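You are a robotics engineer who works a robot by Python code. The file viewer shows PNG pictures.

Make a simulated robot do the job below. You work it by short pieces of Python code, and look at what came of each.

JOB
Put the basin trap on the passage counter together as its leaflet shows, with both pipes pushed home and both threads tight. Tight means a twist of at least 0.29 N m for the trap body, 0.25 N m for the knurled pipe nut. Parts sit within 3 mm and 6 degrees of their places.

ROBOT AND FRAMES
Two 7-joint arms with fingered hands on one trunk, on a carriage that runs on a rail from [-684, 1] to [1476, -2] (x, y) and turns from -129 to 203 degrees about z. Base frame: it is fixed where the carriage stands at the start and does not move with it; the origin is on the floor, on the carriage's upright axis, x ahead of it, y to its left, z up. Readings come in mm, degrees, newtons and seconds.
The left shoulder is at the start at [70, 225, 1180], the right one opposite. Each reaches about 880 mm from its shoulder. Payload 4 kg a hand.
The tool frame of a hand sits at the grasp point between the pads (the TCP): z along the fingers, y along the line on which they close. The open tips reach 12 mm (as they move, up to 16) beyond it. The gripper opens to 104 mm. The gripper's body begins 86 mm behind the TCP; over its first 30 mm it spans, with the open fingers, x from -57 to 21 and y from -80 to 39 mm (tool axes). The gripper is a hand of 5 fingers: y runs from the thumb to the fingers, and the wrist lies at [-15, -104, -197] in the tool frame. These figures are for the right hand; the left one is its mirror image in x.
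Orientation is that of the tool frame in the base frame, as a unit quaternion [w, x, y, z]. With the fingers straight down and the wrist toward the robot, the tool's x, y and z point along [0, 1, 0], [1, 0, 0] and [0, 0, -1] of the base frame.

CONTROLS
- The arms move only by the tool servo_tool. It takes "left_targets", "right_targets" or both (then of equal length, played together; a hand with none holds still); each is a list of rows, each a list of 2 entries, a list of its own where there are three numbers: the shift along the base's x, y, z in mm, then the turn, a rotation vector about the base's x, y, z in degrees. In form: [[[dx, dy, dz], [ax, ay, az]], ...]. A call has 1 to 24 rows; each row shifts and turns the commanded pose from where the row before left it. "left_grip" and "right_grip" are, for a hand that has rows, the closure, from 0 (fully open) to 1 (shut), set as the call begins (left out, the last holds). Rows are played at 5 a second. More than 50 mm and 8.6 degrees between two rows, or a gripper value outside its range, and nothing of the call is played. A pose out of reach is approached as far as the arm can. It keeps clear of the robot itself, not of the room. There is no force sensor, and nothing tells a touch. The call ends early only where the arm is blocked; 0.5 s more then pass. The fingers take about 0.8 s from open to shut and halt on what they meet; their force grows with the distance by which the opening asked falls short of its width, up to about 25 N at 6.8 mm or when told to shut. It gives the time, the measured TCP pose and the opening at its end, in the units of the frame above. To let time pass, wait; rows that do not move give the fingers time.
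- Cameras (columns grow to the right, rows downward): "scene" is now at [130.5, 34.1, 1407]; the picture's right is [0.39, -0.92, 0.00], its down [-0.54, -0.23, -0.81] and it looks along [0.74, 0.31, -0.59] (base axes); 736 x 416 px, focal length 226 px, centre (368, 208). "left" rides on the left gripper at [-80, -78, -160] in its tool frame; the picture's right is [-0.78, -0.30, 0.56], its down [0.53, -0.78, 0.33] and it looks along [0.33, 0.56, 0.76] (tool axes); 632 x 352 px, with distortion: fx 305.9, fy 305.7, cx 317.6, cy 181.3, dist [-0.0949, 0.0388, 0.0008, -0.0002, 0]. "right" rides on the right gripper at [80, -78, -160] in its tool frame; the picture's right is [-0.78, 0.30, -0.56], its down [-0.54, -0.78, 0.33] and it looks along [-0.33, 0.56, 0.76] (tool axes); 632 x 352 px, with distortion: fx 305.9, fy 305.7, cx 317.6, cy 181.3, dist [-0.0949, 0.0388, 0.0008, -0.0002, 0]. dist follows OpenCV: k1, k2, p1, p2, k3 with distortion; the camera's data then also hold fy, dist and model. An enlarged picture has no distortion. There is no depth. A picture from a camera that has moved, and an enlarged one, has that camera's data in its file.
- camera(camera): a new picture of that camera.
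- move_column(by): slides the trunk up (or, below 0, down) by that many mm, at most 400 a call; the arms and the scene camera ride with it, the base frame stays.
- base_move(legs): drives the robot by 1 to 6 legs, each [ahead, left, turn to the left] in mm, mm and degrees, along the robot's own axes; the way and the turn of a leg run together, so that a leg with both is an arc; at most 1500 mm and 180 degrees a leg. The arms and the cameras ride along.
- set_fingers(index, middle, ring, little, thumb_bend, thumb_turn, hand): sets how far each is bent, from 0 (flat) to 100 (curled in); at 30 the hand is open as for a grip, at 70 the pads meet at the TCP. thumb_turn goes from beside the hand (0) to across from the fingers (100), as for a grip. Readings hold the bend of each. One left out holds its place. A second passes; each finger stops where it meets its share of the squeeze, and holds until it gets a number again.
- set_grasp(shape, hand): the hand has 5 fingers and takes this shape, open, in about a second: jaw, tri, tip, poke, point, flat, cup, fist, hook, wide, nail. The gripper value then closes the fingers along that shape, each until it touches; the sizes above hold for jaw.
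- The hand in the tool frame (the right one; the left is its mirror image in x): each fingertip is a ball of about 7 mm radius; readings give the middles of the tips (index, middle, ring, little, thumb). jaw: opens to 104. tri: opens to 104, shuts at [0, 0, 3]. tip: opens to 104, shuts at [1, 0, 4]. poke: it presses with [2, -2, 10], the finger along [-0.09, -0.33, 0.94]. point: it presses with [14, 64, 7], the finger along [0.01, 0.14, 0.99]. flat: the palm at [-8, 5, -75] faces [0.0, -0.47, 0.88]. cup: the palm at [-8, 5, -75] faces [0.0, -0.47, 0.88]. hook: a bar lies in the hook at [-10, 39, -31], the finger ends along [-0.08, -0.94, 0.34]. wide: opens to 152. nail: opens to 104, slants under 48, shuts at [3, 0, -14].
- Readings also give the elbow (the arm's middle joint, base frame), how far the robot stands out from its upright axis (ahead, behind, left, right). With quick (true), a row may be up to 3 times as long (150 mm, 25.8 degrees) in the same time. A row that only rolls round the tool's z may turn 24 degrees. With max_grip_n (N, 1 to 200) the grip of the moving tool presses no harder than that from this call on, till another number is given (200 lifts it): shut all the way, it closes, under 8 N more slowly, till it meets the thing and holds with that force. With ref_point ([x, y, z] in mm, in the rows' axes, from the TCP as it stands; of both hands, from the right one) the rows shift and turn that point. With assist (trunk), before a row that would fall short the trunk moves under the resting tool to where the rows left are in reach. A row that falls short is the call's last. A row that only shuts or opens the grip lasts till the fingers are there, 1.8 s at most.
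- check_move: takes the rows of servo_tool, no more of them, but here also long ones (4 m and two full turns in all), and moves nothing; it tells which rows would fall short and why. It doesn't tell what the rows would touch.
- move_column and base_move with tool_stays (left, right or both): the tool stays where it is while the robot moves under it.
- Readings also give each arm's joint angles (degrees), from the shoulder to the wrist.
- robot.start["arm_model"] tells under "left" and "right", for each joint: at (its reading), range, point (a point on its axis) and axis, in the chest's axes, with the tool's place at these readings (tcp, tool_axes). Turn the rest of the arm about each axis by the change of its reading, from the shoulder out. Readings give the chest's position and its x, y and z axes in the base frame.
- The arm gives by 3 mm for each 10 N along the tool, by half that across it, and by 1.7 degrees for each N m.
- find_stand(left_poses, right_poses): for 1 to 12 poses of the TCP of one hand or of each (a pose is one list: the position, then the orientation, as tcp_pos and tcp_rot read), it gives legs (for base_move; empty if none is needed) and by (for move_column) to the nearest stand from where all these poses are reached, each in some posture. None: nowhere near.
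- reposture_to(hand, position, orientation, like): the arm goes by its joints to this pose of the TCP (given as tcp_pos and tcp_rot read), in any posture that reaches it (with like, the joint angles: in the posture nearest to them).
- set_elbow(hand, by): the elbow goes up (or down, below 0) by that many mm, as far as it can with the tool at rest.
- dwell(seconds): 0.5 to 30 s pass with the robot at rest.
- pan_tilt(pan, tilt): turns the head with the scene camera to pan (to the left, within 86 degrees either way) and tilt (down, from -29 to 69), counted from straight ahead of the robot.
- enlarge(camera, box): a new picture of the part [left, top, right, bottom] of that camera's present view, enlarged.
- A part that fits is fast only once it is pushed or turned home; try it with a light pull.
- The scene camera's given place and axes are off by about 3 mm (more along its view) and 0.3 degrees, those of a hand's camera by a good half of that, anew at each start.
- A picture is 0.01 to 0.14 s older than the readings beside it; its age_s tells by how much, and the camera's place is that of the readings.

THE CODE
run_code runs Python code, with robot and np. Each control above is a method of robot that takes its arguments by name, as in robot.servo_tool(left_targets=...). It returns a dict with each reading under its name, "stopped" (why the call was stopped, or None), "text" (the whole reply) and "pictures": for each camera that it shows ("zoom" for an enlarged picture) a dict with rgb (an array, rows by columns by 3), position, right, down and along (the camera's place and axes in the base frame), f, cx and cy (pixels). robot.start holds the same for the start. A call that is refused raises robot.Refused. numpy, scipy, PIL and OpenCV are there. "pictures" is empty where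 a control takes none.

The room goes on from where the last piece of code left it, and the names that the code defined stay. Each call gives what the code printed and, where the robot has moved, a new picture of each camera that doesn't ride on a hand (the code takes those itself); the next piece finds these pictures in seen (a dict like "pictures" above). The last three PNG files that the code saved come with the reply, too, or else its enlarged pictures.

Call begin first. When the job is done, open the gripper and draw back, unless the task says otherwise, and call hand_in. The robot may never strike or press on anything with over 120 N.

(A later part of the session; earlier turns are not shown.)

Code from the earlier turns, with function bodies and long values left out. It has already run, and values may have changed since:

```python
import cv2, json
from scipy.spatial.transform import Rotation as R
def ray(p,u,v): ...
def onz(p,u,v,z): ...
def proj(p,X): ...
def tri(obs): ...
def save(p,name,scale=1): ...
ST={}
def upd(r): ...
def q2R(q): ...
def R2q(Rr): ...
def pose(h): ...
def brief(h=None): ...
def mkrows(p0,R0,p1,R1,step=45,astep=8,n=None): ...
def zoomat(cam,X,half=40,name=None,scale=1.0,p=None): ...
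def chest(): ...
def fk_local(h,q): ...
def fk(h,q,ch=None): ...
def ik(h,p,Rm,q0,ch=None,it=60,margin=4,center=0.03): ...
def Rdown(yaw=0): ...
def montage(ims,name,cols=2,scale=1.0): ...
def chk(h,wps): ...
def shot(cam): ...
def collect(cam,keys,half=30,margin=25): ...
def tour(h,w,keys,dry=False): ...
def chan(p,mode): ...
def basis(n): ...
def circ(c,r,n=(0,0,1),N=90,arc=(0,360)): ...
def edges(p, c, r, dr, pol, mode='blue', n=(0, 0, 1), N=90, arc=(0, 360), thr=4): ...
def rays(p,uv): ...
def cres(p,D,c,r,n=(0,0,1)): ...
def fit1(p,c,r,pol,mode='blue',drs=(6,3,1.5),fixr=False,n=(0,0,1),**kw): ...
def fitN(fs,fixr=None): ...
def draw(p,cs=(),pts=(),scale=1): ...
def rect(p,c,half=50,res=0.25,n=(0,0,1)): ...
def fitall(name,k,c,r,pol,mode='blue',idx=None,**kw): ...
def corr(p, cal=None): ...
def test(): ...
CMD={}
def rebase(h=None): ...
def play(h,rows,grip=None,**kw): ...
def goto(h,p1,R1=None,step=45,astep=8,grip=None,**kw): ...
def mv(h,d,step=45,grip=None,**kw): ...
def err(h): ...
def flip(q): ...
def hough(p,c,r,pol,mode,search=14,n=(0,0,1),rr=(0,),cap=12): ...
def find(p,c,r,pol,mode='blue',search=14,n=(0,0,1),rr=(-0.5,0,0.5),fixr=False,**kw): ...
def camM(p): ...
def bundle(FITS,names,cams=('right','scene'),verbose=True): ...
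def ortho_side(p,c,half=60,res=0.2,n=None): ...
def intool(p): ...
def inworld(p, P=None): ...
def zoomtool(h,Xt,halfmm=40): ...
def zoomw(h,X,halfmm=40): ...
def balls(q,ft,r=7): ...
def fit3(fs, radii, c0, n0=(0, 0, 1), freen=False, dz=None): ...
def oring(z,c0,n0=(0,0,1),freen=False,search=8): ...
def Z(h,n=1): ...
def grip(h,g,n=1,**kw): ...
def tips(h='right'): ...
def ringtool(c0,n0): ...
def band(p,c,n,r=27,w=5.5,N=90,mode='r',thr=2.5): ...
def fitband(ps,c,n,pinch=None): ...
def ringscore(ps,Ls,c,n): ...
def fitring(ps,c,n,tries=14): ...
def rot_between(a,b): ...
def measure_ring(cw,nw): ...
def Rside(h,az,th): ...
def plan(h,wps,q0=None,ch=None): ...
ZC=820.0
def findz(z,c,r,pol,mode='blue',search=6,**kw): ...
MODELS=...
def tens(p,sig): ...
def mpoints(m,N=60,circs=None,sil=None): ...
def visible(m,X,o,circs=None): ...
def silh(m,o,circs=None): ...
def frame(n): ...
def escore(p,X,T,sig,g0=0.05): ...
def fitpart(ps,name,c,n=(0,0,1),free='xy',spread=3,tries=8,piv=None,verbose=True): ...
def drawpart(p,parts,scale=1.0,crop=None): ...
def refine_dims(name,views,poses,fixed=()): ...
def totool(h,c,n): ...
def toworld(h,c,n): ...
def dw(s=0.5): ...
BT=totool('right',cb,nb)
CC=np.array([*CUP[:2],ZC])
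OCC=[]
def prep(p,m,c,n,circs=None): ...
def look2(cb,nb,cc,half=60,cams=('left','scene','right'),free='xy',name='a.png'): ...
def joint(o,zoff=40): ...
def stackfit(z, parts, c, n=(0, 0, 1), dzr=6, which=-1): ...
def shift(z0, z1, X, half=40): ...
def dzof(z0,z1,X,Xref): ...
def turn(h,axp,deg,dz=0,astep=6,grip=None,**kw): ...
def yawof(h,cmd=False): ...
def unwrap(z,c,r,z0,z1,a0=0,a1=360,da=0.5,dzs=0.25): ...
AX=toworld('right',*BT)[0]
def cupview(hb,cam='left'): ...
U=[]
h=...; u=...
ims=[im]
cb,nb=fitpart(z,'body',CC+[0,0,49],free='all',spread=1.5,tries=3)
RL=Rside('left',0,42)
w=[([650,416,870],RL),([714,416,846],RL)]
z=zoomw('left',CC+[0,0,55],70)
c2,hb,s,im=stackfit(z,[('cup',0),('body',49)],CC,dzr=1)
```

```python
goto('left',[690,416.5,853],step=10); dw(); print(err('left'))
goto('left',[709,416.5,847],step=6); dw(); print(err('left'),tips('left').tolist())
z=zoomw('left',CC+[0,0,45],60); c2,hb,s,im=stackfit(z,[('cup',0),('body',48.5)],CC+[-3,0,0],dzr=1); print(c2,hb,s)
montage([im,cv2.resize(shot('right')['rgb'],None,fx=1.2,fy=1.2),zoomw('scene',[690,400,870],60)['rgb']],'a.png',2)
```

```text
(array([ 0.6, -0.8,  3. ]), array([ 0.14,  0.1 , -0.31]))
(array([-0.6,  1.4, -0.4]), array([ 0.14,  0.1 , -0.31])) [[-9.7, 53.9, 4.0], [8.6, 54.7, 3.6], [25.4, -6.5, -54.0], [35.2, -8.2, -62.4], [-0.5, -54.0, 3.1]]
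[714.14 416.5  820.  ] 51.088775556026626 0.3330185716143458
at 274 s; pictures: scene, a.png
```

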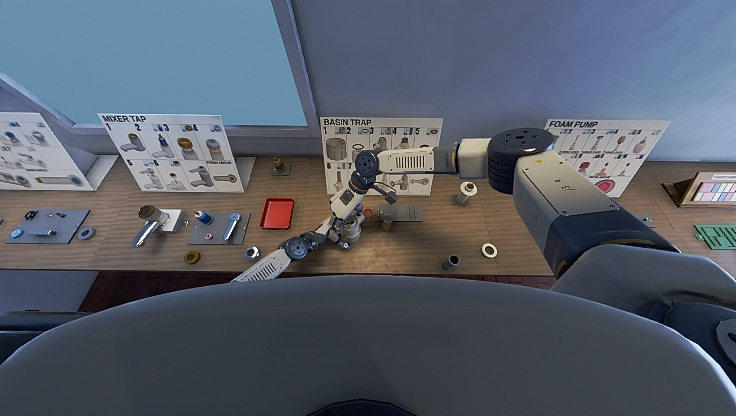

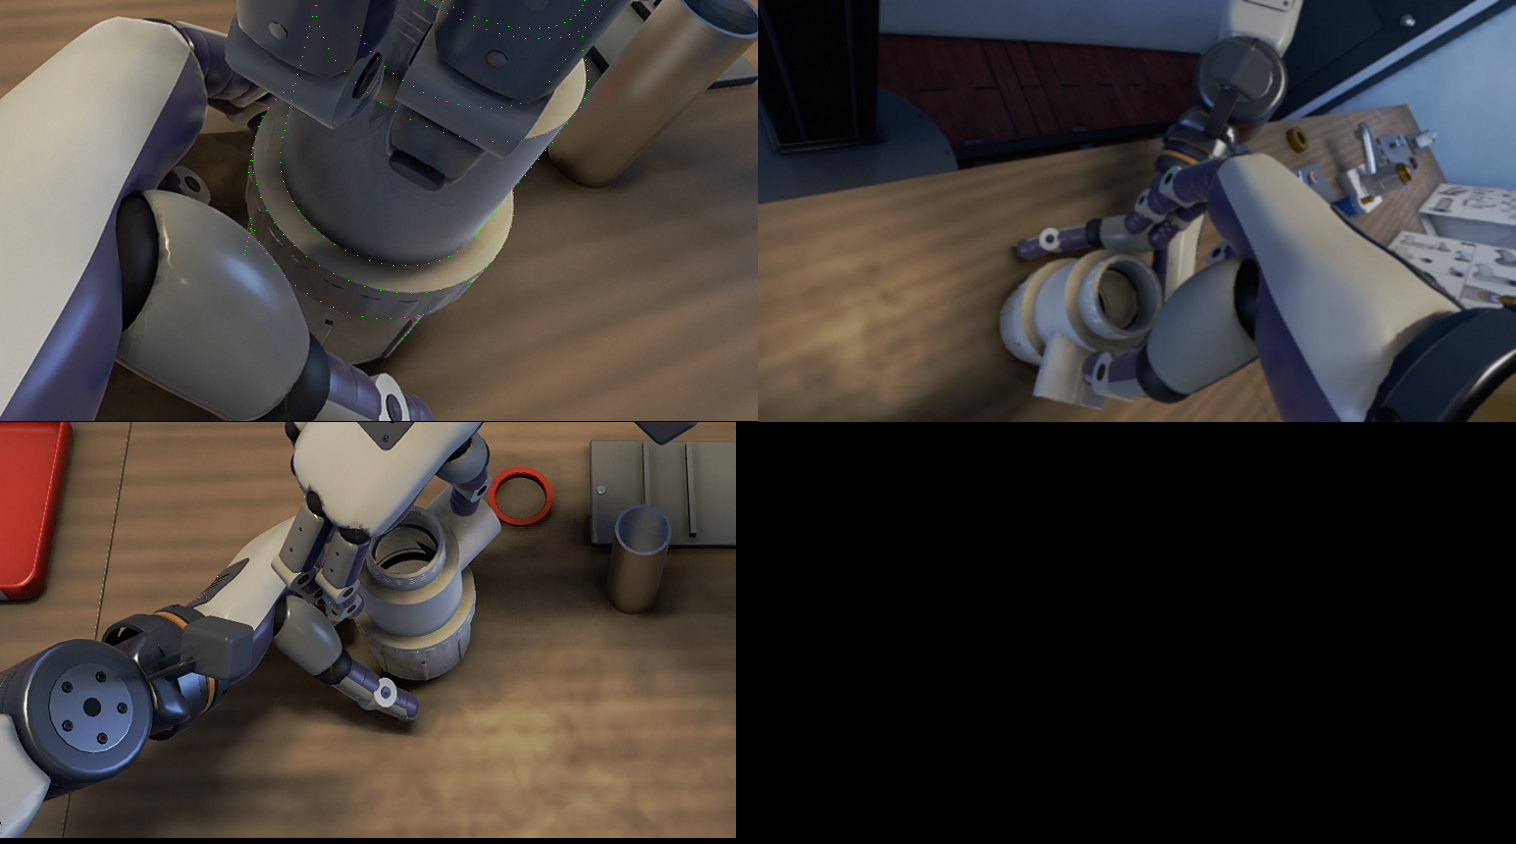

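```python
mv('left',[2,-0.5,0],step=3)
grip('left',0.3,1); grip('left',1.0,1,max_grip_n=20); dw(); print(ST['left_grip_width'],tips('left').tolist(),err('left'))
z=zoomw('right',CC+[0,0,85],70); OCC.clear(); cb,nb=fitpart(z,'body',cb,free='all',spread=1.5,tries=3)
montage([drawpart(z,[('body',cb,nb)],1.2),zoomw('left',CC+[0,0,45],60)['rgb'],zoomw('scene',[690,400,870],60)['rgb']],'a.png',2)
```

```text
54.1 [[-8.8, 33.4, 4.1], [7.7, 34.0, 4.7], [24.5, -7.0, -62.0], [35.8, -6.6, -68.1], [-0.5, -37.7, 3.1]] (array([ 1.6,  1.1, -1.9]), array([ 0.14,  0.1 , -0.31]))
body at [712.17 413.61 867.56] n [-0.003, 0.008, 1.0] score 0.65
at 278 s; pictures: scene, a.png
```

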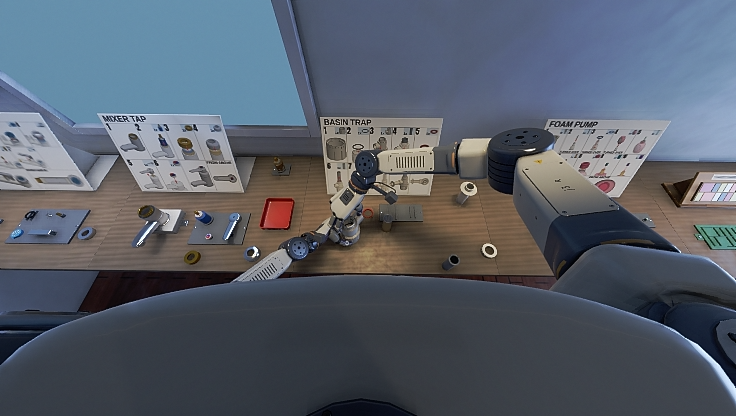

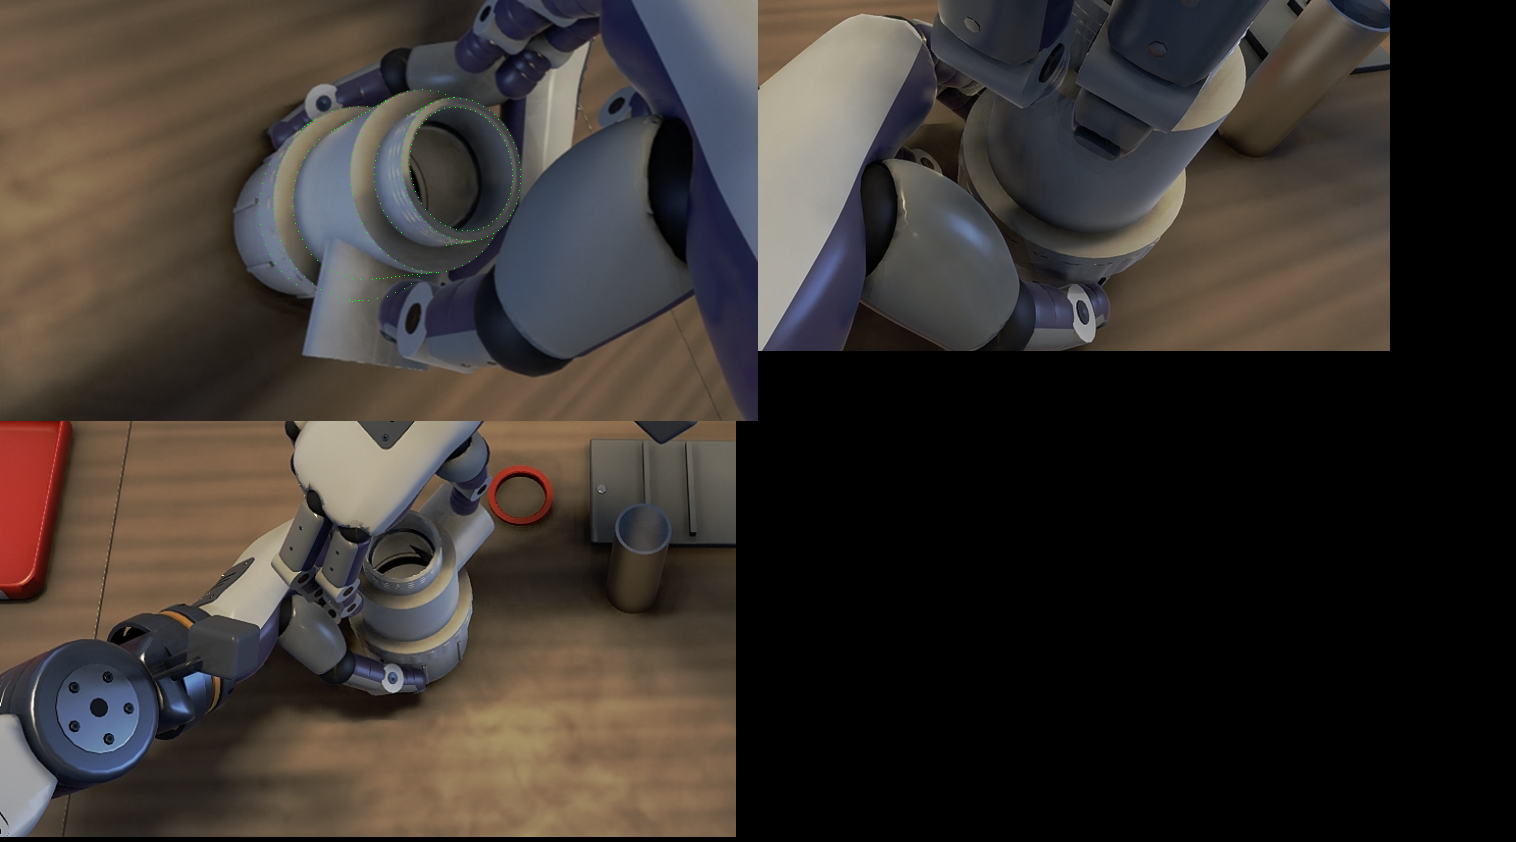

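```python
SPL,SPH,SPR=55.0,41.5,19.5
def spout_pts(p,cb,az,nb=(0,0,1)):
    F=frame(nb); a=F@[np.cos(np.radians(az)),np.sin(np.radians(az)),0]; up=F[:,2]; s=np.cross(up,a); o=np.array(p['position'])-cb-up*SPH
    t=np.linspace(0,2*np.pi,48,endpoint=False); rad=np.outer(np.cos(t),s)+np.outer(np.sin(t),up); tn=-np.outer(np.sin(t),s)+np.outer(np.cos(t),up)
    front=(o@a)>SPL; X=[];T=[]
    v=np.ones(48,bool) if front else (rad@o>SPR)
    X.append((a*SPL+rad*SPR)[v]);T.append(tn[v])
    if front: X.append(a*SPL+rad*17.1);T.append(tn)
    ph=np.arctan2(o@up,o@s);D=np.hypot(o@up,o@s)
    if D>SPR*1.2:
        for sg in(1,-1):
            an=ph+sg*np.arccos(SPR/D); L=np.arange(28,SPL,1.5); X.append(np.outer(L,a)+SPR*(np.cos(an)*s+np.sin(an)*up));T.append(np.tile(a,(len(L),1)))
    X=np.vstack(X)+up*SPH;T=np.vstack(T); v=visible(MODELS['body'],X@F,(np.array(p['position'])-cb)@F)
    return X[v]+cb,T[v]
def spout_az(p,cb,az0,rng=40,nb=(0,0,1)):
    azs=np.arange(az0-rng,az0+rng,0.5); s=[]
    for a in azs:
        X,T=spout_pts(p,cb,a,nb); s.append(escore(p,X,T,1.3).sum()/(len(X)+15) if len(X)>3 else 0)
    i=int(np.argmax(s)); return float(azs[i]),float(s[i])
def addpts(im,p,X,scale):
    for u,v in proj(p,X): cv2.circle(im,(int(u*scale),int(v*scale)),0,(255,255,0),-1)
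    return im
def bodyview(cb,az,cam='right',rng=30,free='xyz'):
    OCC.clear(); z=zoomw(cam,cb+[0,0,45],68); c,n=fitpart(z,'body',cb,free=free,spread=1.2,tries=2,verbose=False); a,s=spout_az(z,c,az,rng,n)
    return c,n,a,s,addpts(drawpart(z,[('body',c,n)],1.0),z,spout_pts(z,c,a,n)[0],1.0)
c,n,az,s,im=bodyview(cb,52); print(c,az,s); ims=[im]
Rr=CMD['right'][1]; t=c+[0,0,79.3]-Rr.apply([0,-1.2,0]); goto('right',t,step=4)
grip('right',1.0,1,max_grip_n=12); dw(); print(ST['right_grip_width'],err('right'))
c,n,az,s,im=bodyview(c,az); print(c,az,s); ims.append(im); AX=c.copy(); BT=totool('right',c,n); print(BT)
mv('right',[0,0,-1.5],step=2)
for k in range(4):
    r=turn('right',AX,-30,-0.25,astep=5); dw()
    c,n,az,s,im=bodyview(toworld('right',*BT)[0]+[0,0,1],az-30,rng=32); ims.append(im)
    print('yaw %.1f az %.1f rel %.1f s %.2f'%(yawof('right'),az,az-yawof('right',True),s),'tool',totool('right',c,n)[0],'errR',*err('right'),'errL',*err('left'))
    if r.get('bad'): break
montage(ims,'a.png',2,1.2); save(zoomw('left',CC+[0,0,45],60),'b.png',1.3)
```

```text
[712.15 414.13 868.02] 52.5 0.5902768590987099
34.0 (array([0.57, 2.65, 0.18]), array([ 0.02,  0.1 , -0.05]))
[712.44 413.58 868.13] 52.5 0.6347251434789807
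(array([ 1.2 , -1.32, 79.18]), array([-0.01,  0.  , -1.  ]))
yaw 100.1 az 21.5 rel -78.5 s 0.54 tool [ 0.82 -1.01 80.58] errR [1.12 2.01 3.33] [-0.09 -0.06  0.07] errL [ 1.8  1.1 -1.5] [ 0.29  0.1  -0.37]
yaw 70.1 az -7.0 rel -77.0 s 0.52 tool [ 0.64 -1.12 79.7 ] errR [0.66 0.49 1.78] [-0.19  0.18  0.05] errL [ 1.9  1.  -1.6] [ 0.24 -0.05 -0.27]
yaw 40.0 az -37.5 rel -77.5 s 0.60 tool [ 1.02 -1.86 78.63] errR [0.19 1.71 3.73] [ 0.02  0.01 -0.01] errL [ 1.6  1.3 -1.5] [ 0.14  0.1  -0.31]
yaw 10.0 az -67.5 rel -77.5 s 0.62 tool [ 0.78 -1.37 79.36] errR [1.56 0.56 2.78] [-0.24  0.28 -0.02] errL [ 1.7  1.  -1.4] [ 0.35 -0.05 -0.22]
at 290 s; pictures: scene, a.png, b.png
```

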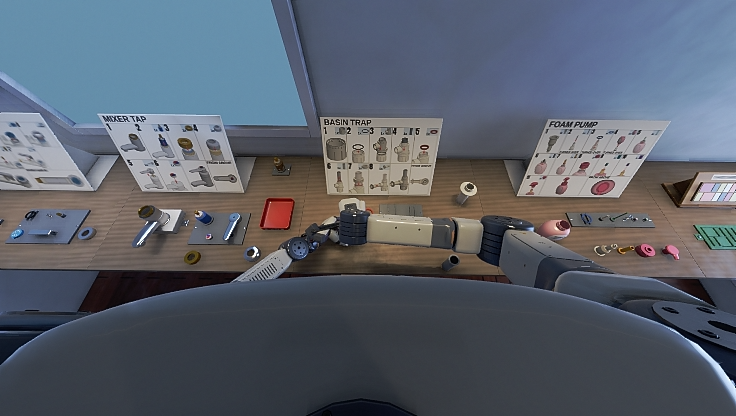

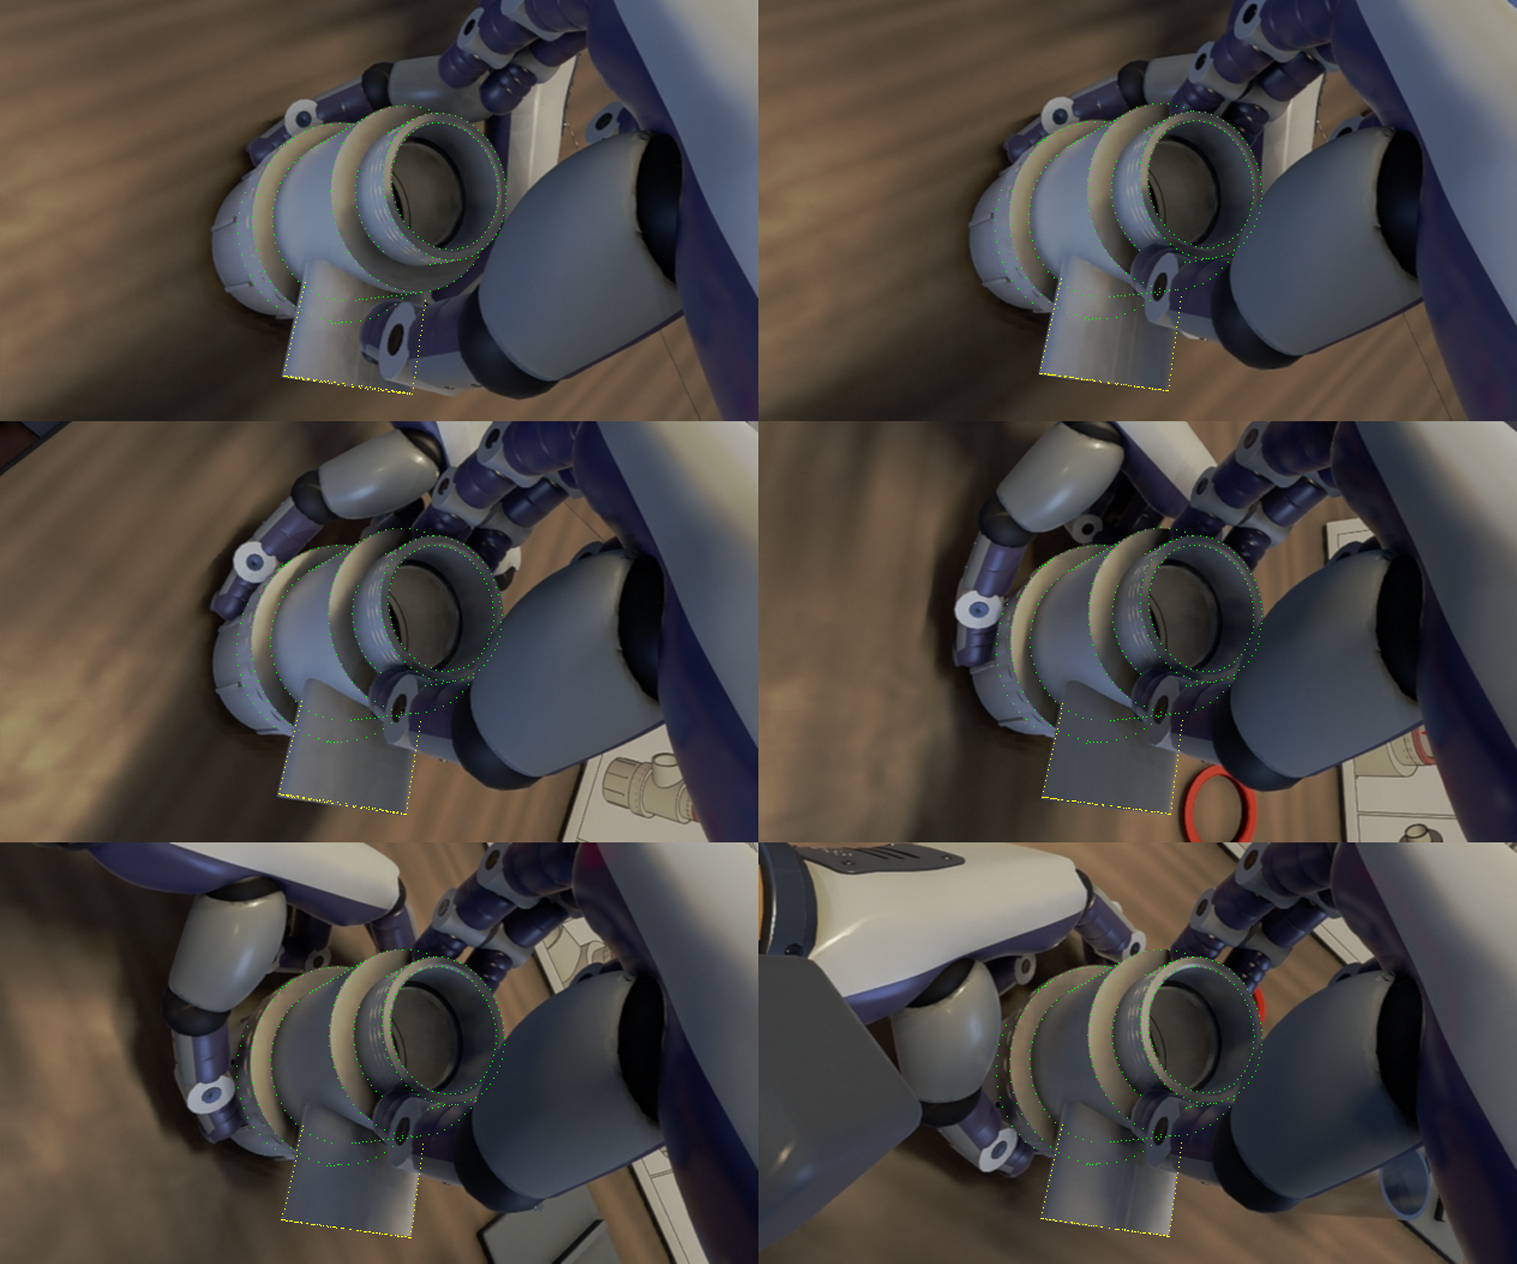

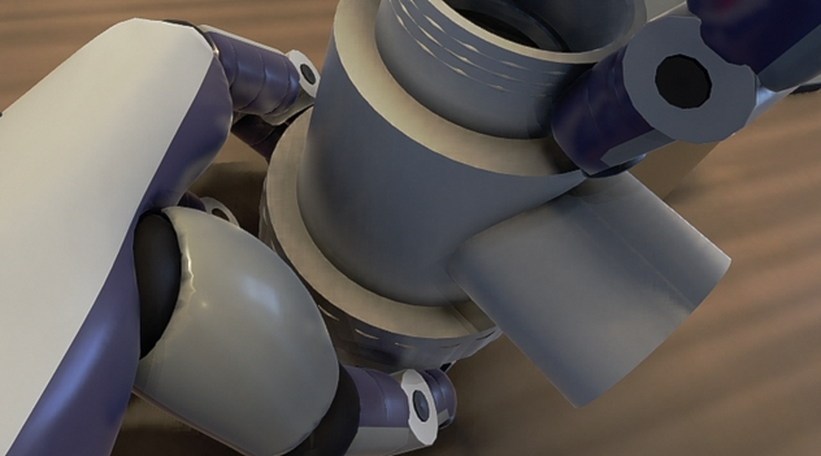

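```python
def leftz(cb,cam='left',xy=None):
    OCC.clear(); z=zoomw(cam,np.array([712,414,905.]),60)
    c,n=fitpart(z,'body',cb,free='xyz',spread=1.0,tries=3,verbose=False); return z,c
zA,cA=leftz(np.array([712,414,868.])); print(cA,pose('right')[0],pose('left')[0])
mv('right',[0,0,6],step=2); dw()
zB,cB=leftz(cA); print(cB,pose('right')[0],pose('left')[0],err('right')[0],err('left')[0])
print('shift px',shift(zA,zB,cA+[-20,-20,65],50), proj(zA,cA+[-20,-20,66])-proj(zA,cA+[-20,-20,65]))
montage([drawpart(zA,[('body',cA,(0,0,1))],1.2),drawpart(zB,[('body',cB,(0,0,1))],1.2)],'a.png',2)
```

```text
[712.41 413.24 869.36] [714.4 415.3 947.6] [712.7 417.  845.6]
[712.86 412.6  870.53] [714.3 416.5 951.2] [712.6 418.8 848.7] [1.46 1.76 0.38] [1.6 2.8 1.7]
shift px [ 3.83 -0.91] [[ 1.09 -2.34]]
at 292 s; pictures: scene, a.png
```

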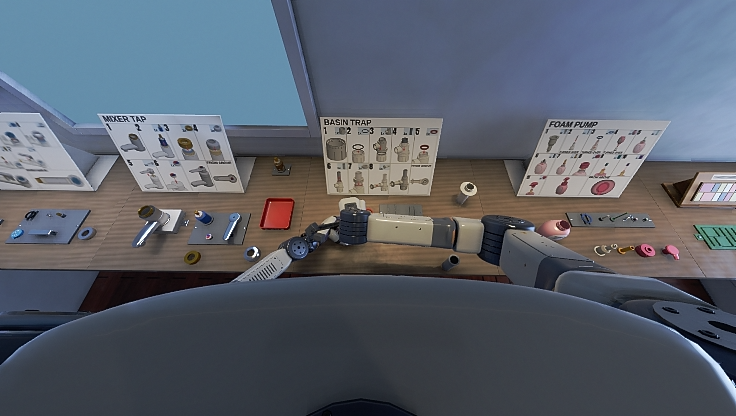

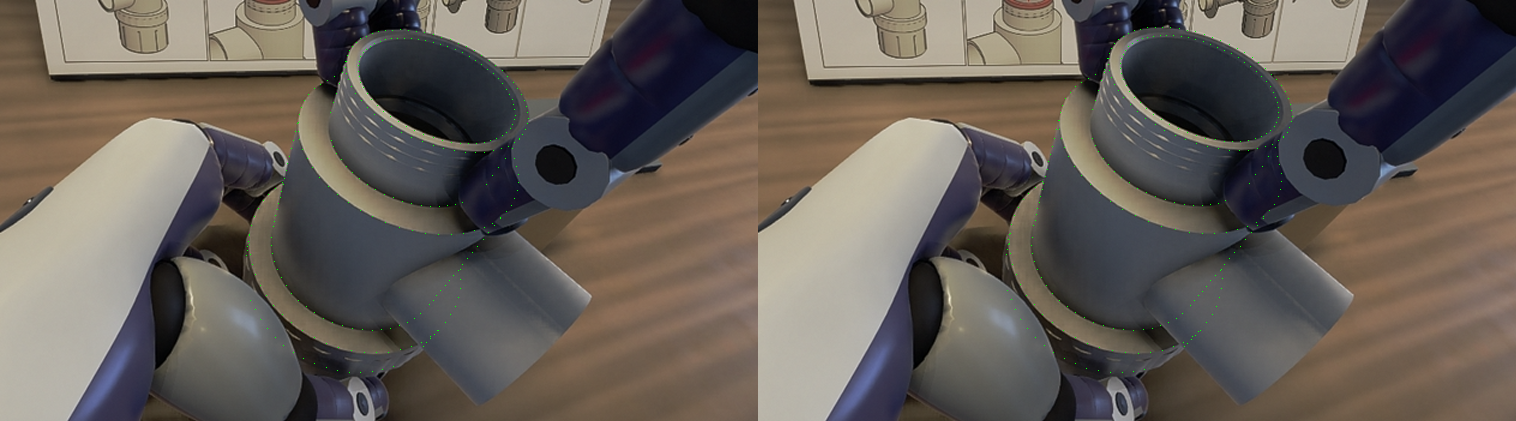

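```python
REL=az-yawof('right',True); print(REL); AX=toworld('right',*BT)[0]
grip('left',0.15,2); dw()
mv('right',[0,0,1.5],step=2)
r=turn('right',AX,150,0,astep=7); dw(); print(yawof('right'),err('right'),ST['right_joint angles'],ST['right_elbow'])
z=zoomw('right',CC+[0,0,85],70); c2,hb,s,im=stackfit(z,[('cup',0),('body',47)],toworld('right',*BT)[0]-[0,0,47],dzr=2); print(c2,hb,s)
montage([im,zoomw('left',np.array([712,414,880.]),70)['rgb'],zoomw('scene',[700,410,870],60)['rgb']],'a.png',2)
```

```text
-77.50067572845772
160.07845389223075 (array([1.89, 2.12, 0.58]), array([-0.11,  0.13,  0.08])) [66.6, 2.4, -106.0, 60.9, 115.6, -72.1, -109.5] [991.6, 381.0, 1293.5]
[712.97 413.98 826.13] 47.017016763939225 0.5519379026641204
at 300 s; pictures: scene, a.png
```

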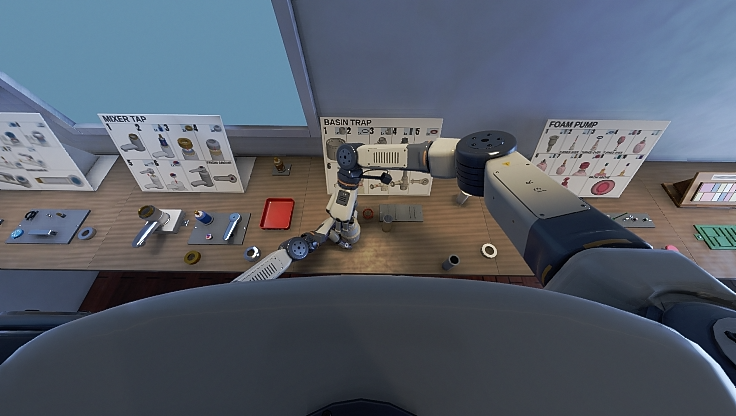

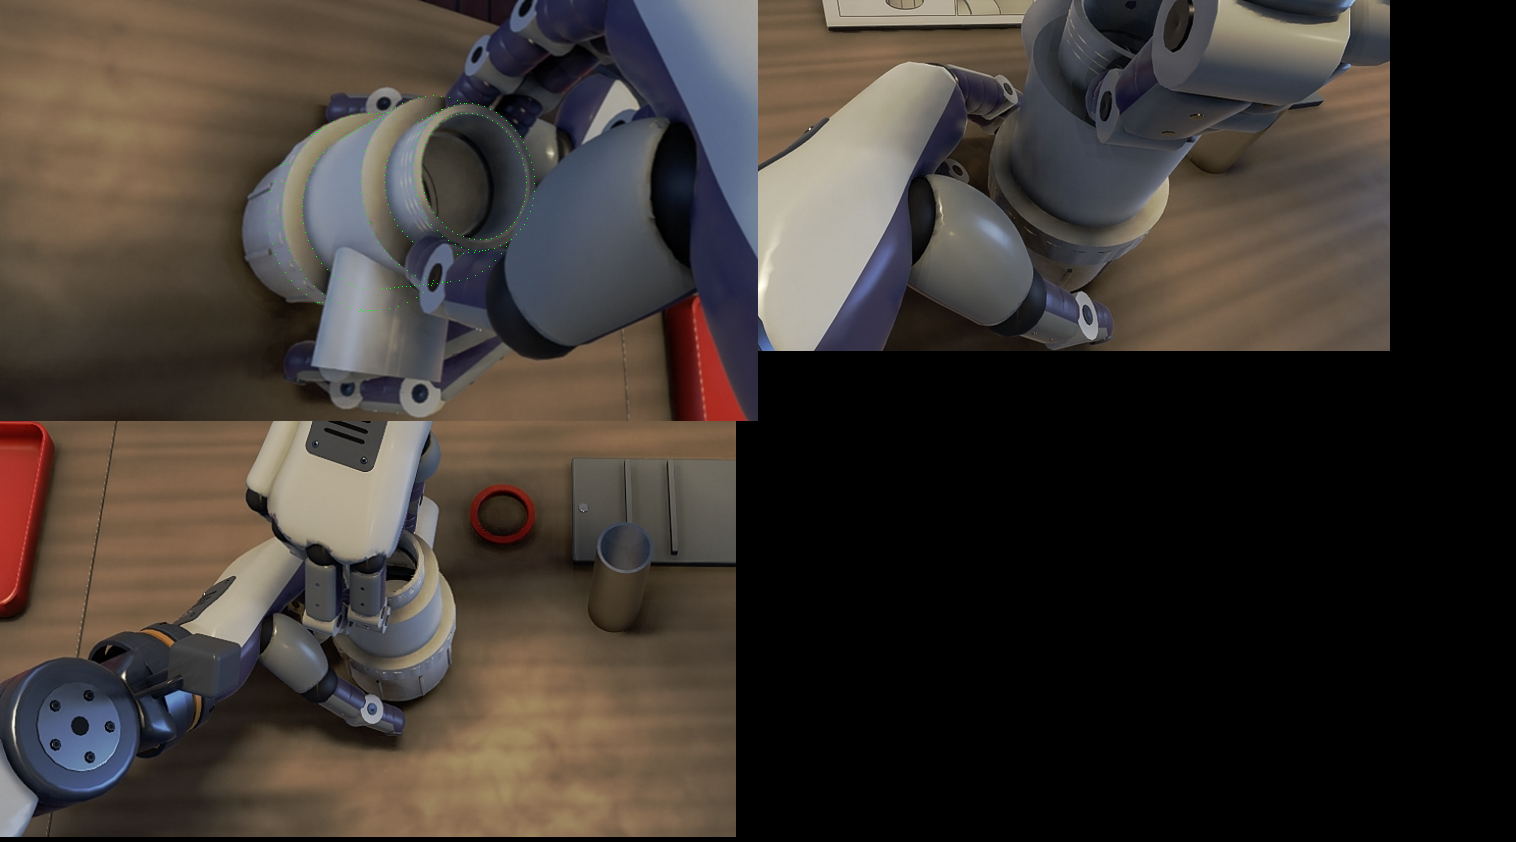

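```python
def stroke(total,parts,dzturn=-3.0,track=True):
    ims=[]; global az
    for k in range(parts):
        r=turn('right',AX,-total/parts,dzturn*total/parts/360,astep=5); dw()
        c,n,az,s,im=bodyview(toworld('right',*BT)[0],az-total/parts*0.5,rng=total/parts*0.5+6); ims.append(im)
        print('yaw %.1f az %.1f rel %.1f s %.2f'%(yawof('right'),az,az-yawof('right',True),s),'tool',totool('right',c,n)[0],'z',pose('right')[0][2],'errR',*err('right'),'errL',*err('left'))
        if r.get('bad') or az-yawof('right',True)>REL+6: break
    return ims
goto('right',[*CMD['right'][0][:2],945.5],step=2); dw(); print(err('right'))
grip('left',1.0,1,max_grip_n=20); dw(); print(ST['left_grip_width'],err('left'),err('right'))
az=yawof('right',True)+REL
zA,cA=leftz(np.array([712,414,868.])); print(cA)
ims=stroke(150,5)
zB,cB=leftz(cA); print(cB)
montage(ims[-2:]+[drawpart(zA,[('body',cA,(0,0,1))]),drawpart(zB,[('body',cB,(0,0,1))])],'a.png',2,1.2)
```

```text
(array([1.59, 1.52, 3.2 ]), array([-0.11,  0.13,  0.08]))
55.7 (array([ 1.4,  1. , -0.7]), array([ 0.2 , -0.05, -0.16])) (array([1.59, 1.52, 3.2 ]), array([ 0.02,  0.23, -0.04]))
[713.59 412.51 869.76]
yaw 129.9 az 52.5 rel -77.5 s 0.63 tool [ 2.06 -2.08 78.79] z 947.4 errR [1.77 1.15 2.15] [-0.03  0.26 -0.05] errL [ 1.4  1.  -0.6] [ 0.14 -0.01 -0.31]
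yaw 100.0 az 22.0 rel -78.0 s 0.61 tool [ 1.96 -2.38 78.54] z 947.1 errR [0.92 1.71 2.1 ] [-0.03  0.19 -0.02] errL [ 1.1  1.1 -0.5] [ 0.14 -0.01 -0.31]
yaw 70.1 az -7.5 rel -77.5 s 0.51 tool [ 1.58 -1.78 79.61] z 948.3 errR [1.66 1.29 3.55] [-0.03  0.15  0.05] errL [ 1.5  0.9 -0.5] [ 0.24 -0.16 -0.27]
yaw 39.8 az -37.5 rel -77.5 s 0.57 tool [ 1.45 -2.12 79.24] z 947.8 errR [1.59 2.91 3.3 ] [-0.05  0.23 -0.23] errL [ 1.5  1.  -0.5] [ 0.24 -0.16 -0.27]
yaw 10.1 az -67.5 rel -77.5 s 0.51 tool [ 1.   -1.72 80.19] z 948.1 errR [0.96 2.36 3.85] [-0.22  0.06  0.1 ] errL [-0.2  0.4  0.2] [ 0.4  -0.16 -0.33]
[713.21 413.62 867.82]
at 314 s; pictures: scene, a.png
```

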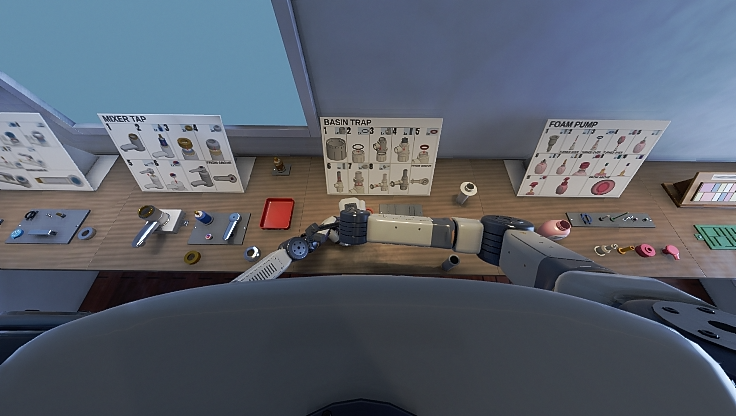

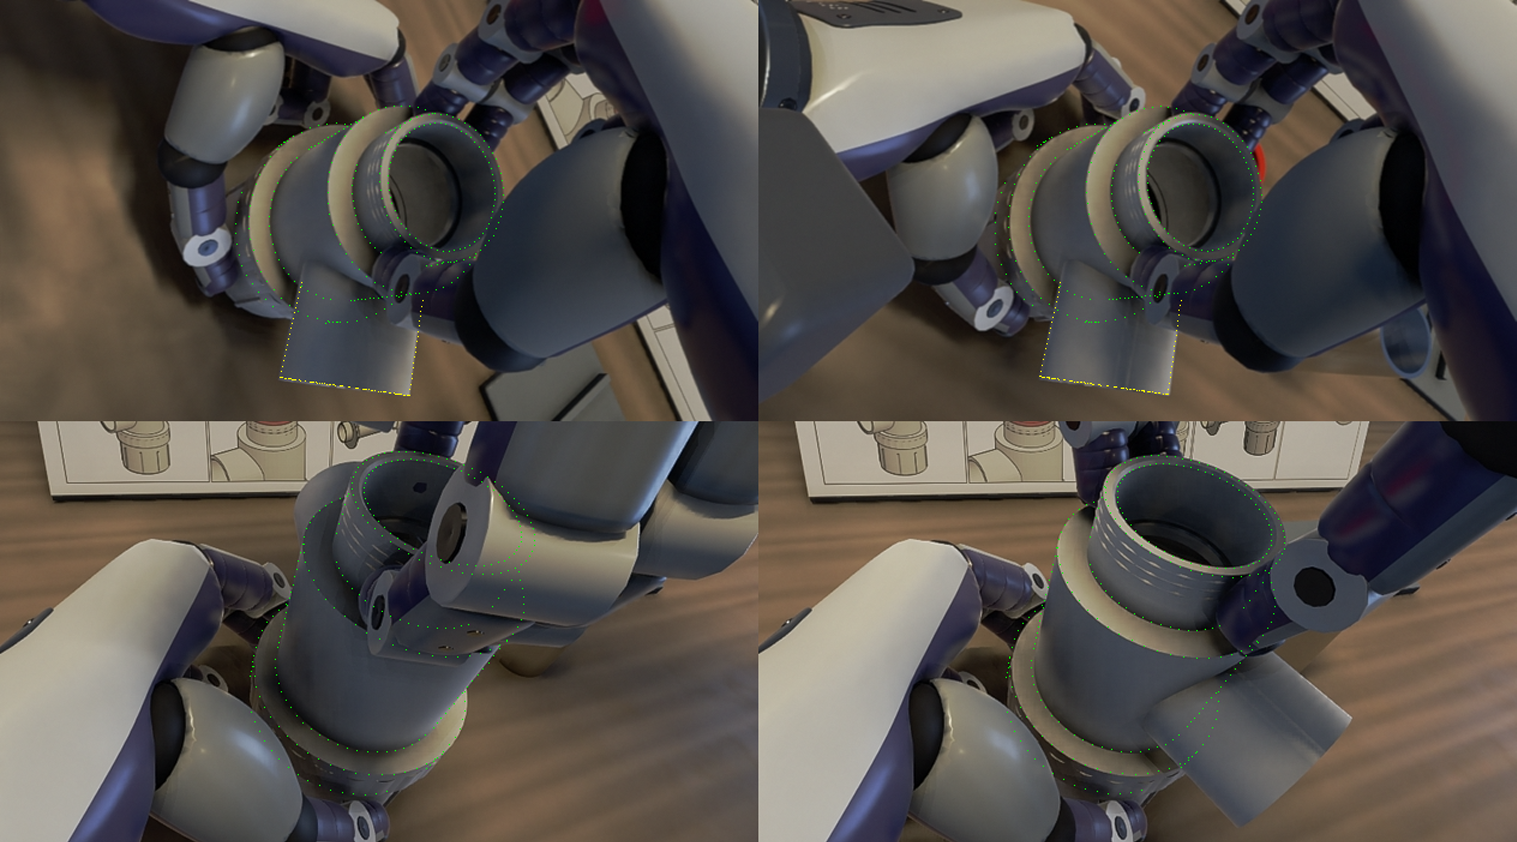

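```python
LGRIP=(CMD['left'][0].copy(),CMD['left'][1])
def left_out():
    grip('left',0.1,2); goto('left',[680,416,856],step=12); goto('left',[640,420,890],step=20); goto('left',[595,430,915],Rside('left',0,20),step=20,astep=6); dw()
def left_in():
    goto('left',[650,416,880],LGRIP[1],step=20,astep=6,grip=0.1); goto('left',[690,416,853],step=15); goto('left',LGRIP[0],step=8); dw()
left_out()
CC=np.array([713,414.5,ZC])
z,c2,h,u=cupview(48); print(c2,h); U2=[U[0],U[-1],u]
mv('right',[0,0,10],step=3); dw()
z2=zoomw('left',CC+[0,0,45],50)
montage(U2,'a.png',3,1.3); montage([z,z2],'b.png',2,1.3)
```

```text
[710.83 412.24 820.  ] 48.259299768460714
at 321 s; pictures: scene, a.png, b.png
```

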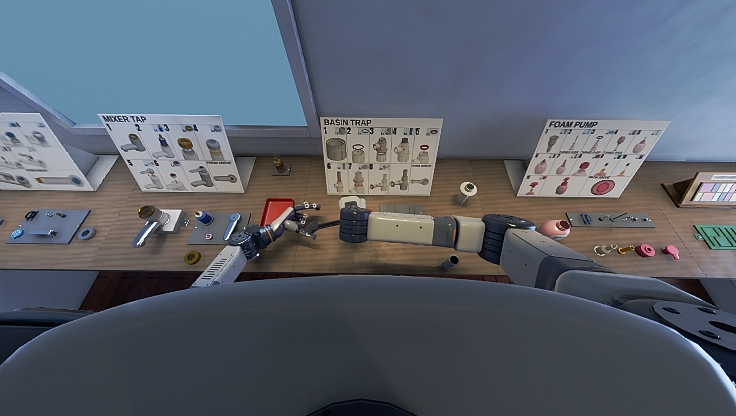

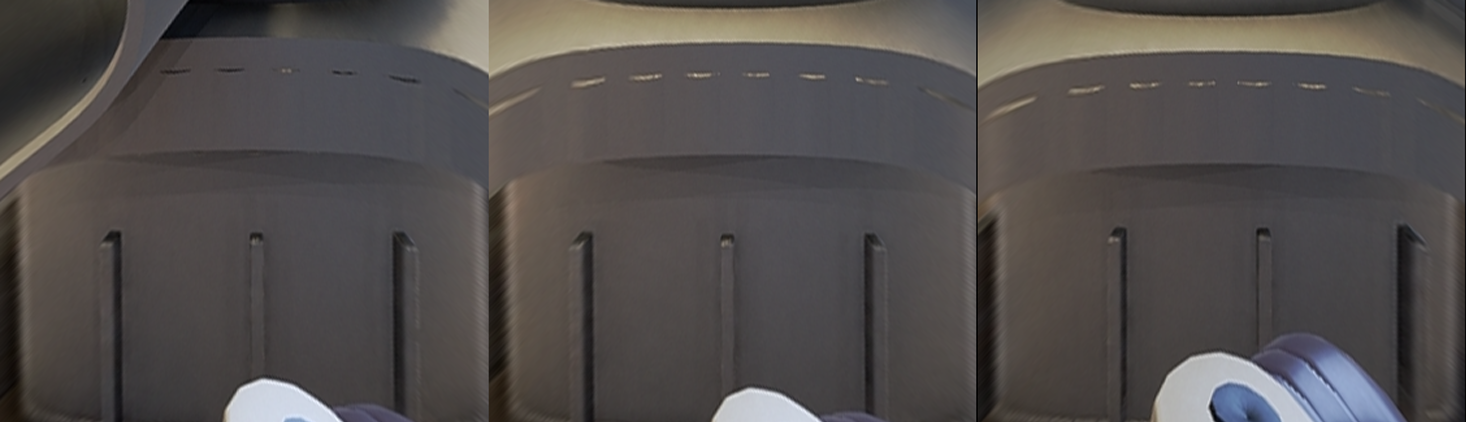

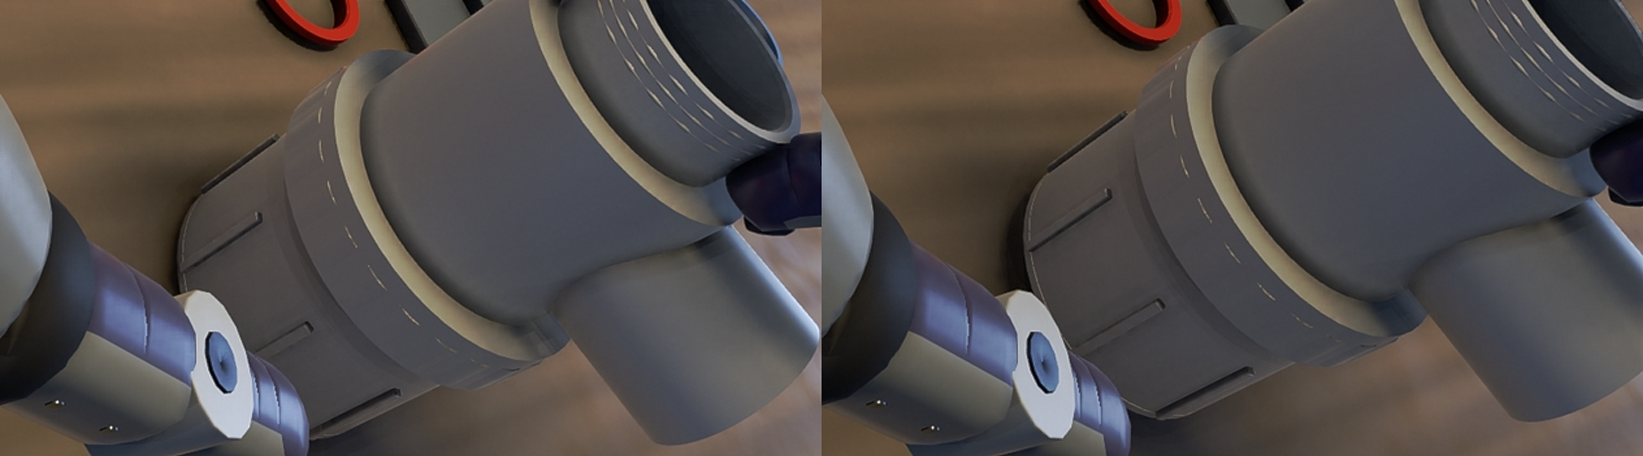

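```python
ZDOWN=945.3
def backswing(to=165):
    global az
    turn('right',AX,to-yawof('right',True),0,astep=7)
    goto('right',[*CMD['right'][0][:2],ZDOWN],step=3); dw()
    az=yawof('right',True)+REL
left_in()
backswing(162); print(err('right'))
grip('left',1.0,1,max_grip_n=20); dw(); print(ST['left_grip_width'],err('left'),err('right'))
ims=stroke(160,4)
montage(ims,'a.png',2,1.2)
```

```text
(array([1.66, 1.95, 3.9 ]), array([-0.22,  0.15,  0.06]))
57.1 (array([ 0.5,  2.2, -2. ]), array([ 0.05,  0.1 , -0.1 ])) (array([1.56, 2.05, 4.1 ]), array([-0.22,  0.15,  0.06]))
yaw 121.9 az 44.5 rel -77.5 s 0.51 tool [ 1.58 -1.65 80.61] z 950.1 errR [0.89 2.48 5.13] [-0.06 -0.24 -0.05] errL [ 0.8  2.  -1.6] [ 0.09  0.2  -0.21]
yaw 82.0 az 4.5 rel -77.5 s 0.56 tool [ 1.2  -1.73 80.59] z 949.0 errR [1.04 1.57 4.37] [ 0.03 -0.15 -0.03] errL [ 0.8  2.1 -1.5] [ 0.09  0.2  -0.21]
yaw 42.1 az -35.0 rel -77.0 s 0.51 tool [ 0.97 -1.08 81.94] z 948.9 errR [2.83 1.42 4.6 ] [0.05 0.26 0.09] errL [ 0.6  1.9 -1.6] [ 0.24  0.2  -0.27]
yaw 2.1 az -75.5 rel -77.5 s 0.60 tool [ 1.41 -1.15 81.36] z 948.3 errR [3.4  2.53 4.33] [0.04 0.09 0.06] errL [ 0.5  2.  -1.6] [ 0.09  0.2  -0.21]
at 344 s; pictures: scene, a.png
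```

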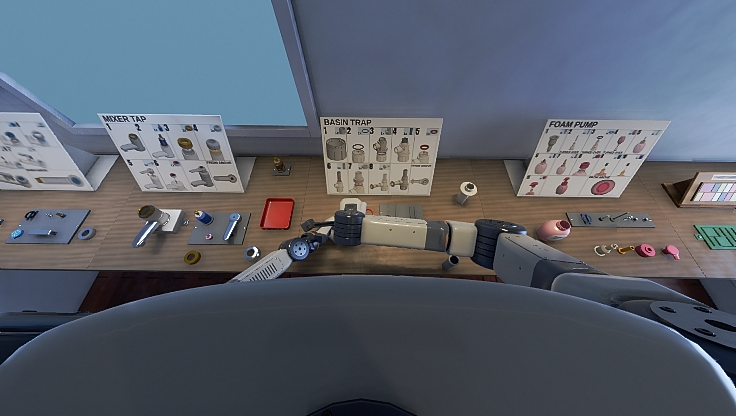

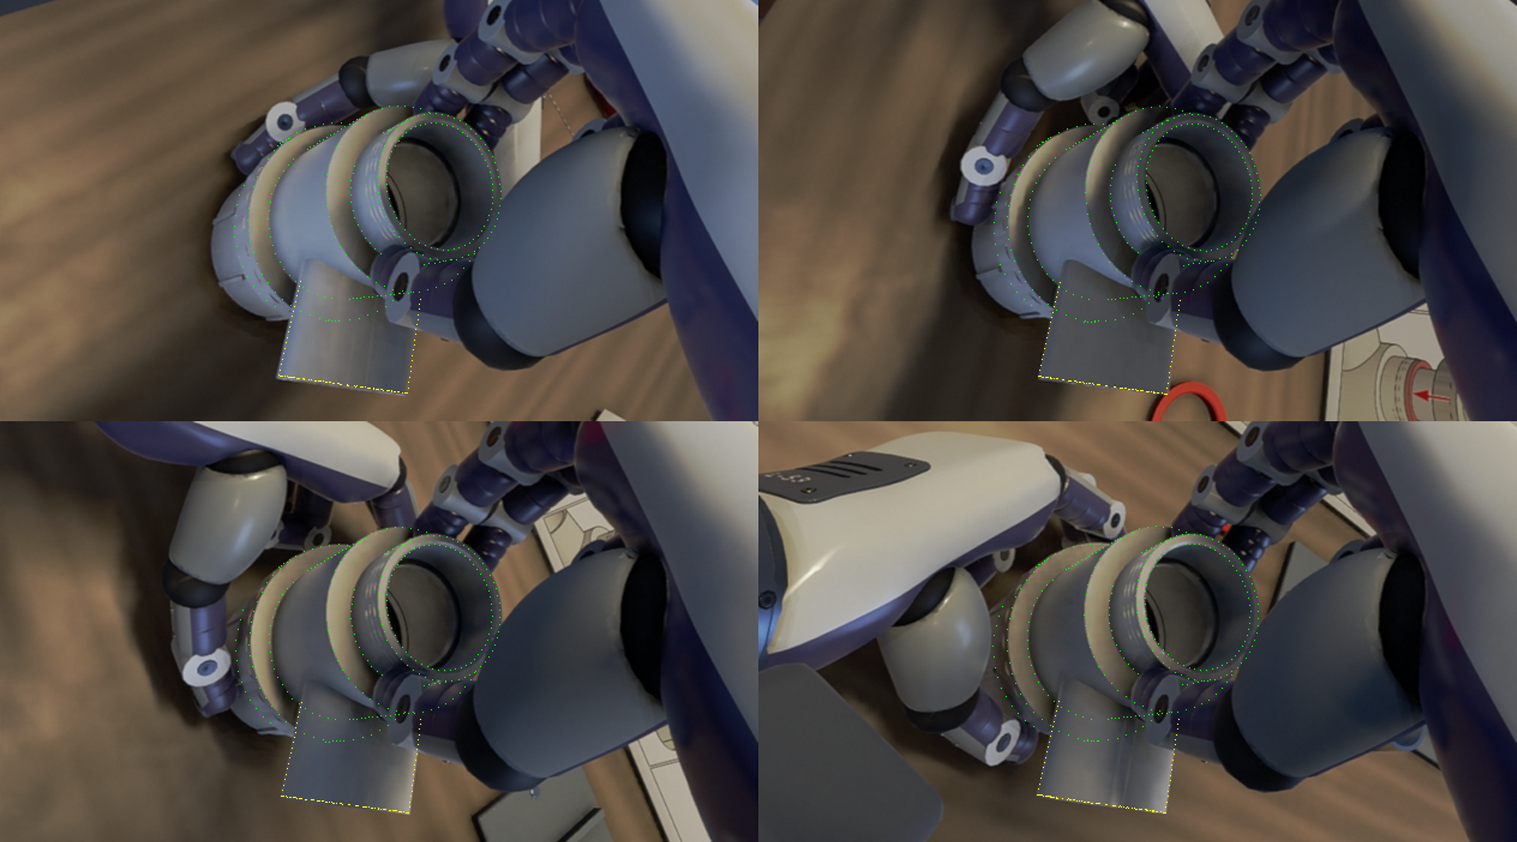

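```python
def regrip(F=12):
    global AX,BT,REL,az
    grip('right',0.42,1); dw()
    c,n,az,s,im=bodyview(toworld('right',*BT)[0]+[0,0,2],az,rng=15)
    Rr=CMD['right'][1]; goto('right',c+[0,0,78.3]-Rr.apply([0,-1.2,0]),step=3)
    grip('right',1.0,1,max_grip_n=F); dw()
    c,n,az,s,im=bodyview(c,az,rng=8); AX=c.copy(); BT=totool('right',c,np.array([0,0,1.])); REL=az-yawof('right',True); print('regrip',c,BT[0],REL,ST['right_grip_width'],err('right')[0])
def cycle():
    global ZDOWN
    regrip(); z0=CMD['right'][0][2]; ZDOWN=z0-2
    grip('left',0.15,1); mv('right',[0,0,5],step=3)
    backswing(84-REL)
    grip('left',1.0,1,max_grip_n=20); dw(); print('left',ST['left_grip_width'])
    return stroke(160,4)
for k in range(2):
    ims=cycle()
    if az-yawof('right',True)>REL+6: break
montage(ims,'a.png',2,1.2)
```

```text
regrip [710.19 412.86 867.89] [ 3.29 -2.4  76.99] -82.00067572845768 30.0 [3.58 2.49 4.68]
left 58.6
yaw 125.9 az 39.5 rel -86.5 s 0.33 tool [ 1.55 -2.12 82.98] z 950.3 errR [-0.75  1.02  7.72] [ 0.01 -0.15 -0.1 ] errL [ 2.2  1.  -1.3] [ 0.35  0.2  -0.22]
yaw 86.0 az 39.5 rel -46.5 s 0.44 tool [ 2.66 -1.59 79.81] z 952.7 errR [-0.42  0.59 10.45] [0.37 0.15 0.03] errL [1.5 0.8 0.3] [ 0.35  0.1  -0.22]
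at 366 s; pictures: scene, a.png
```

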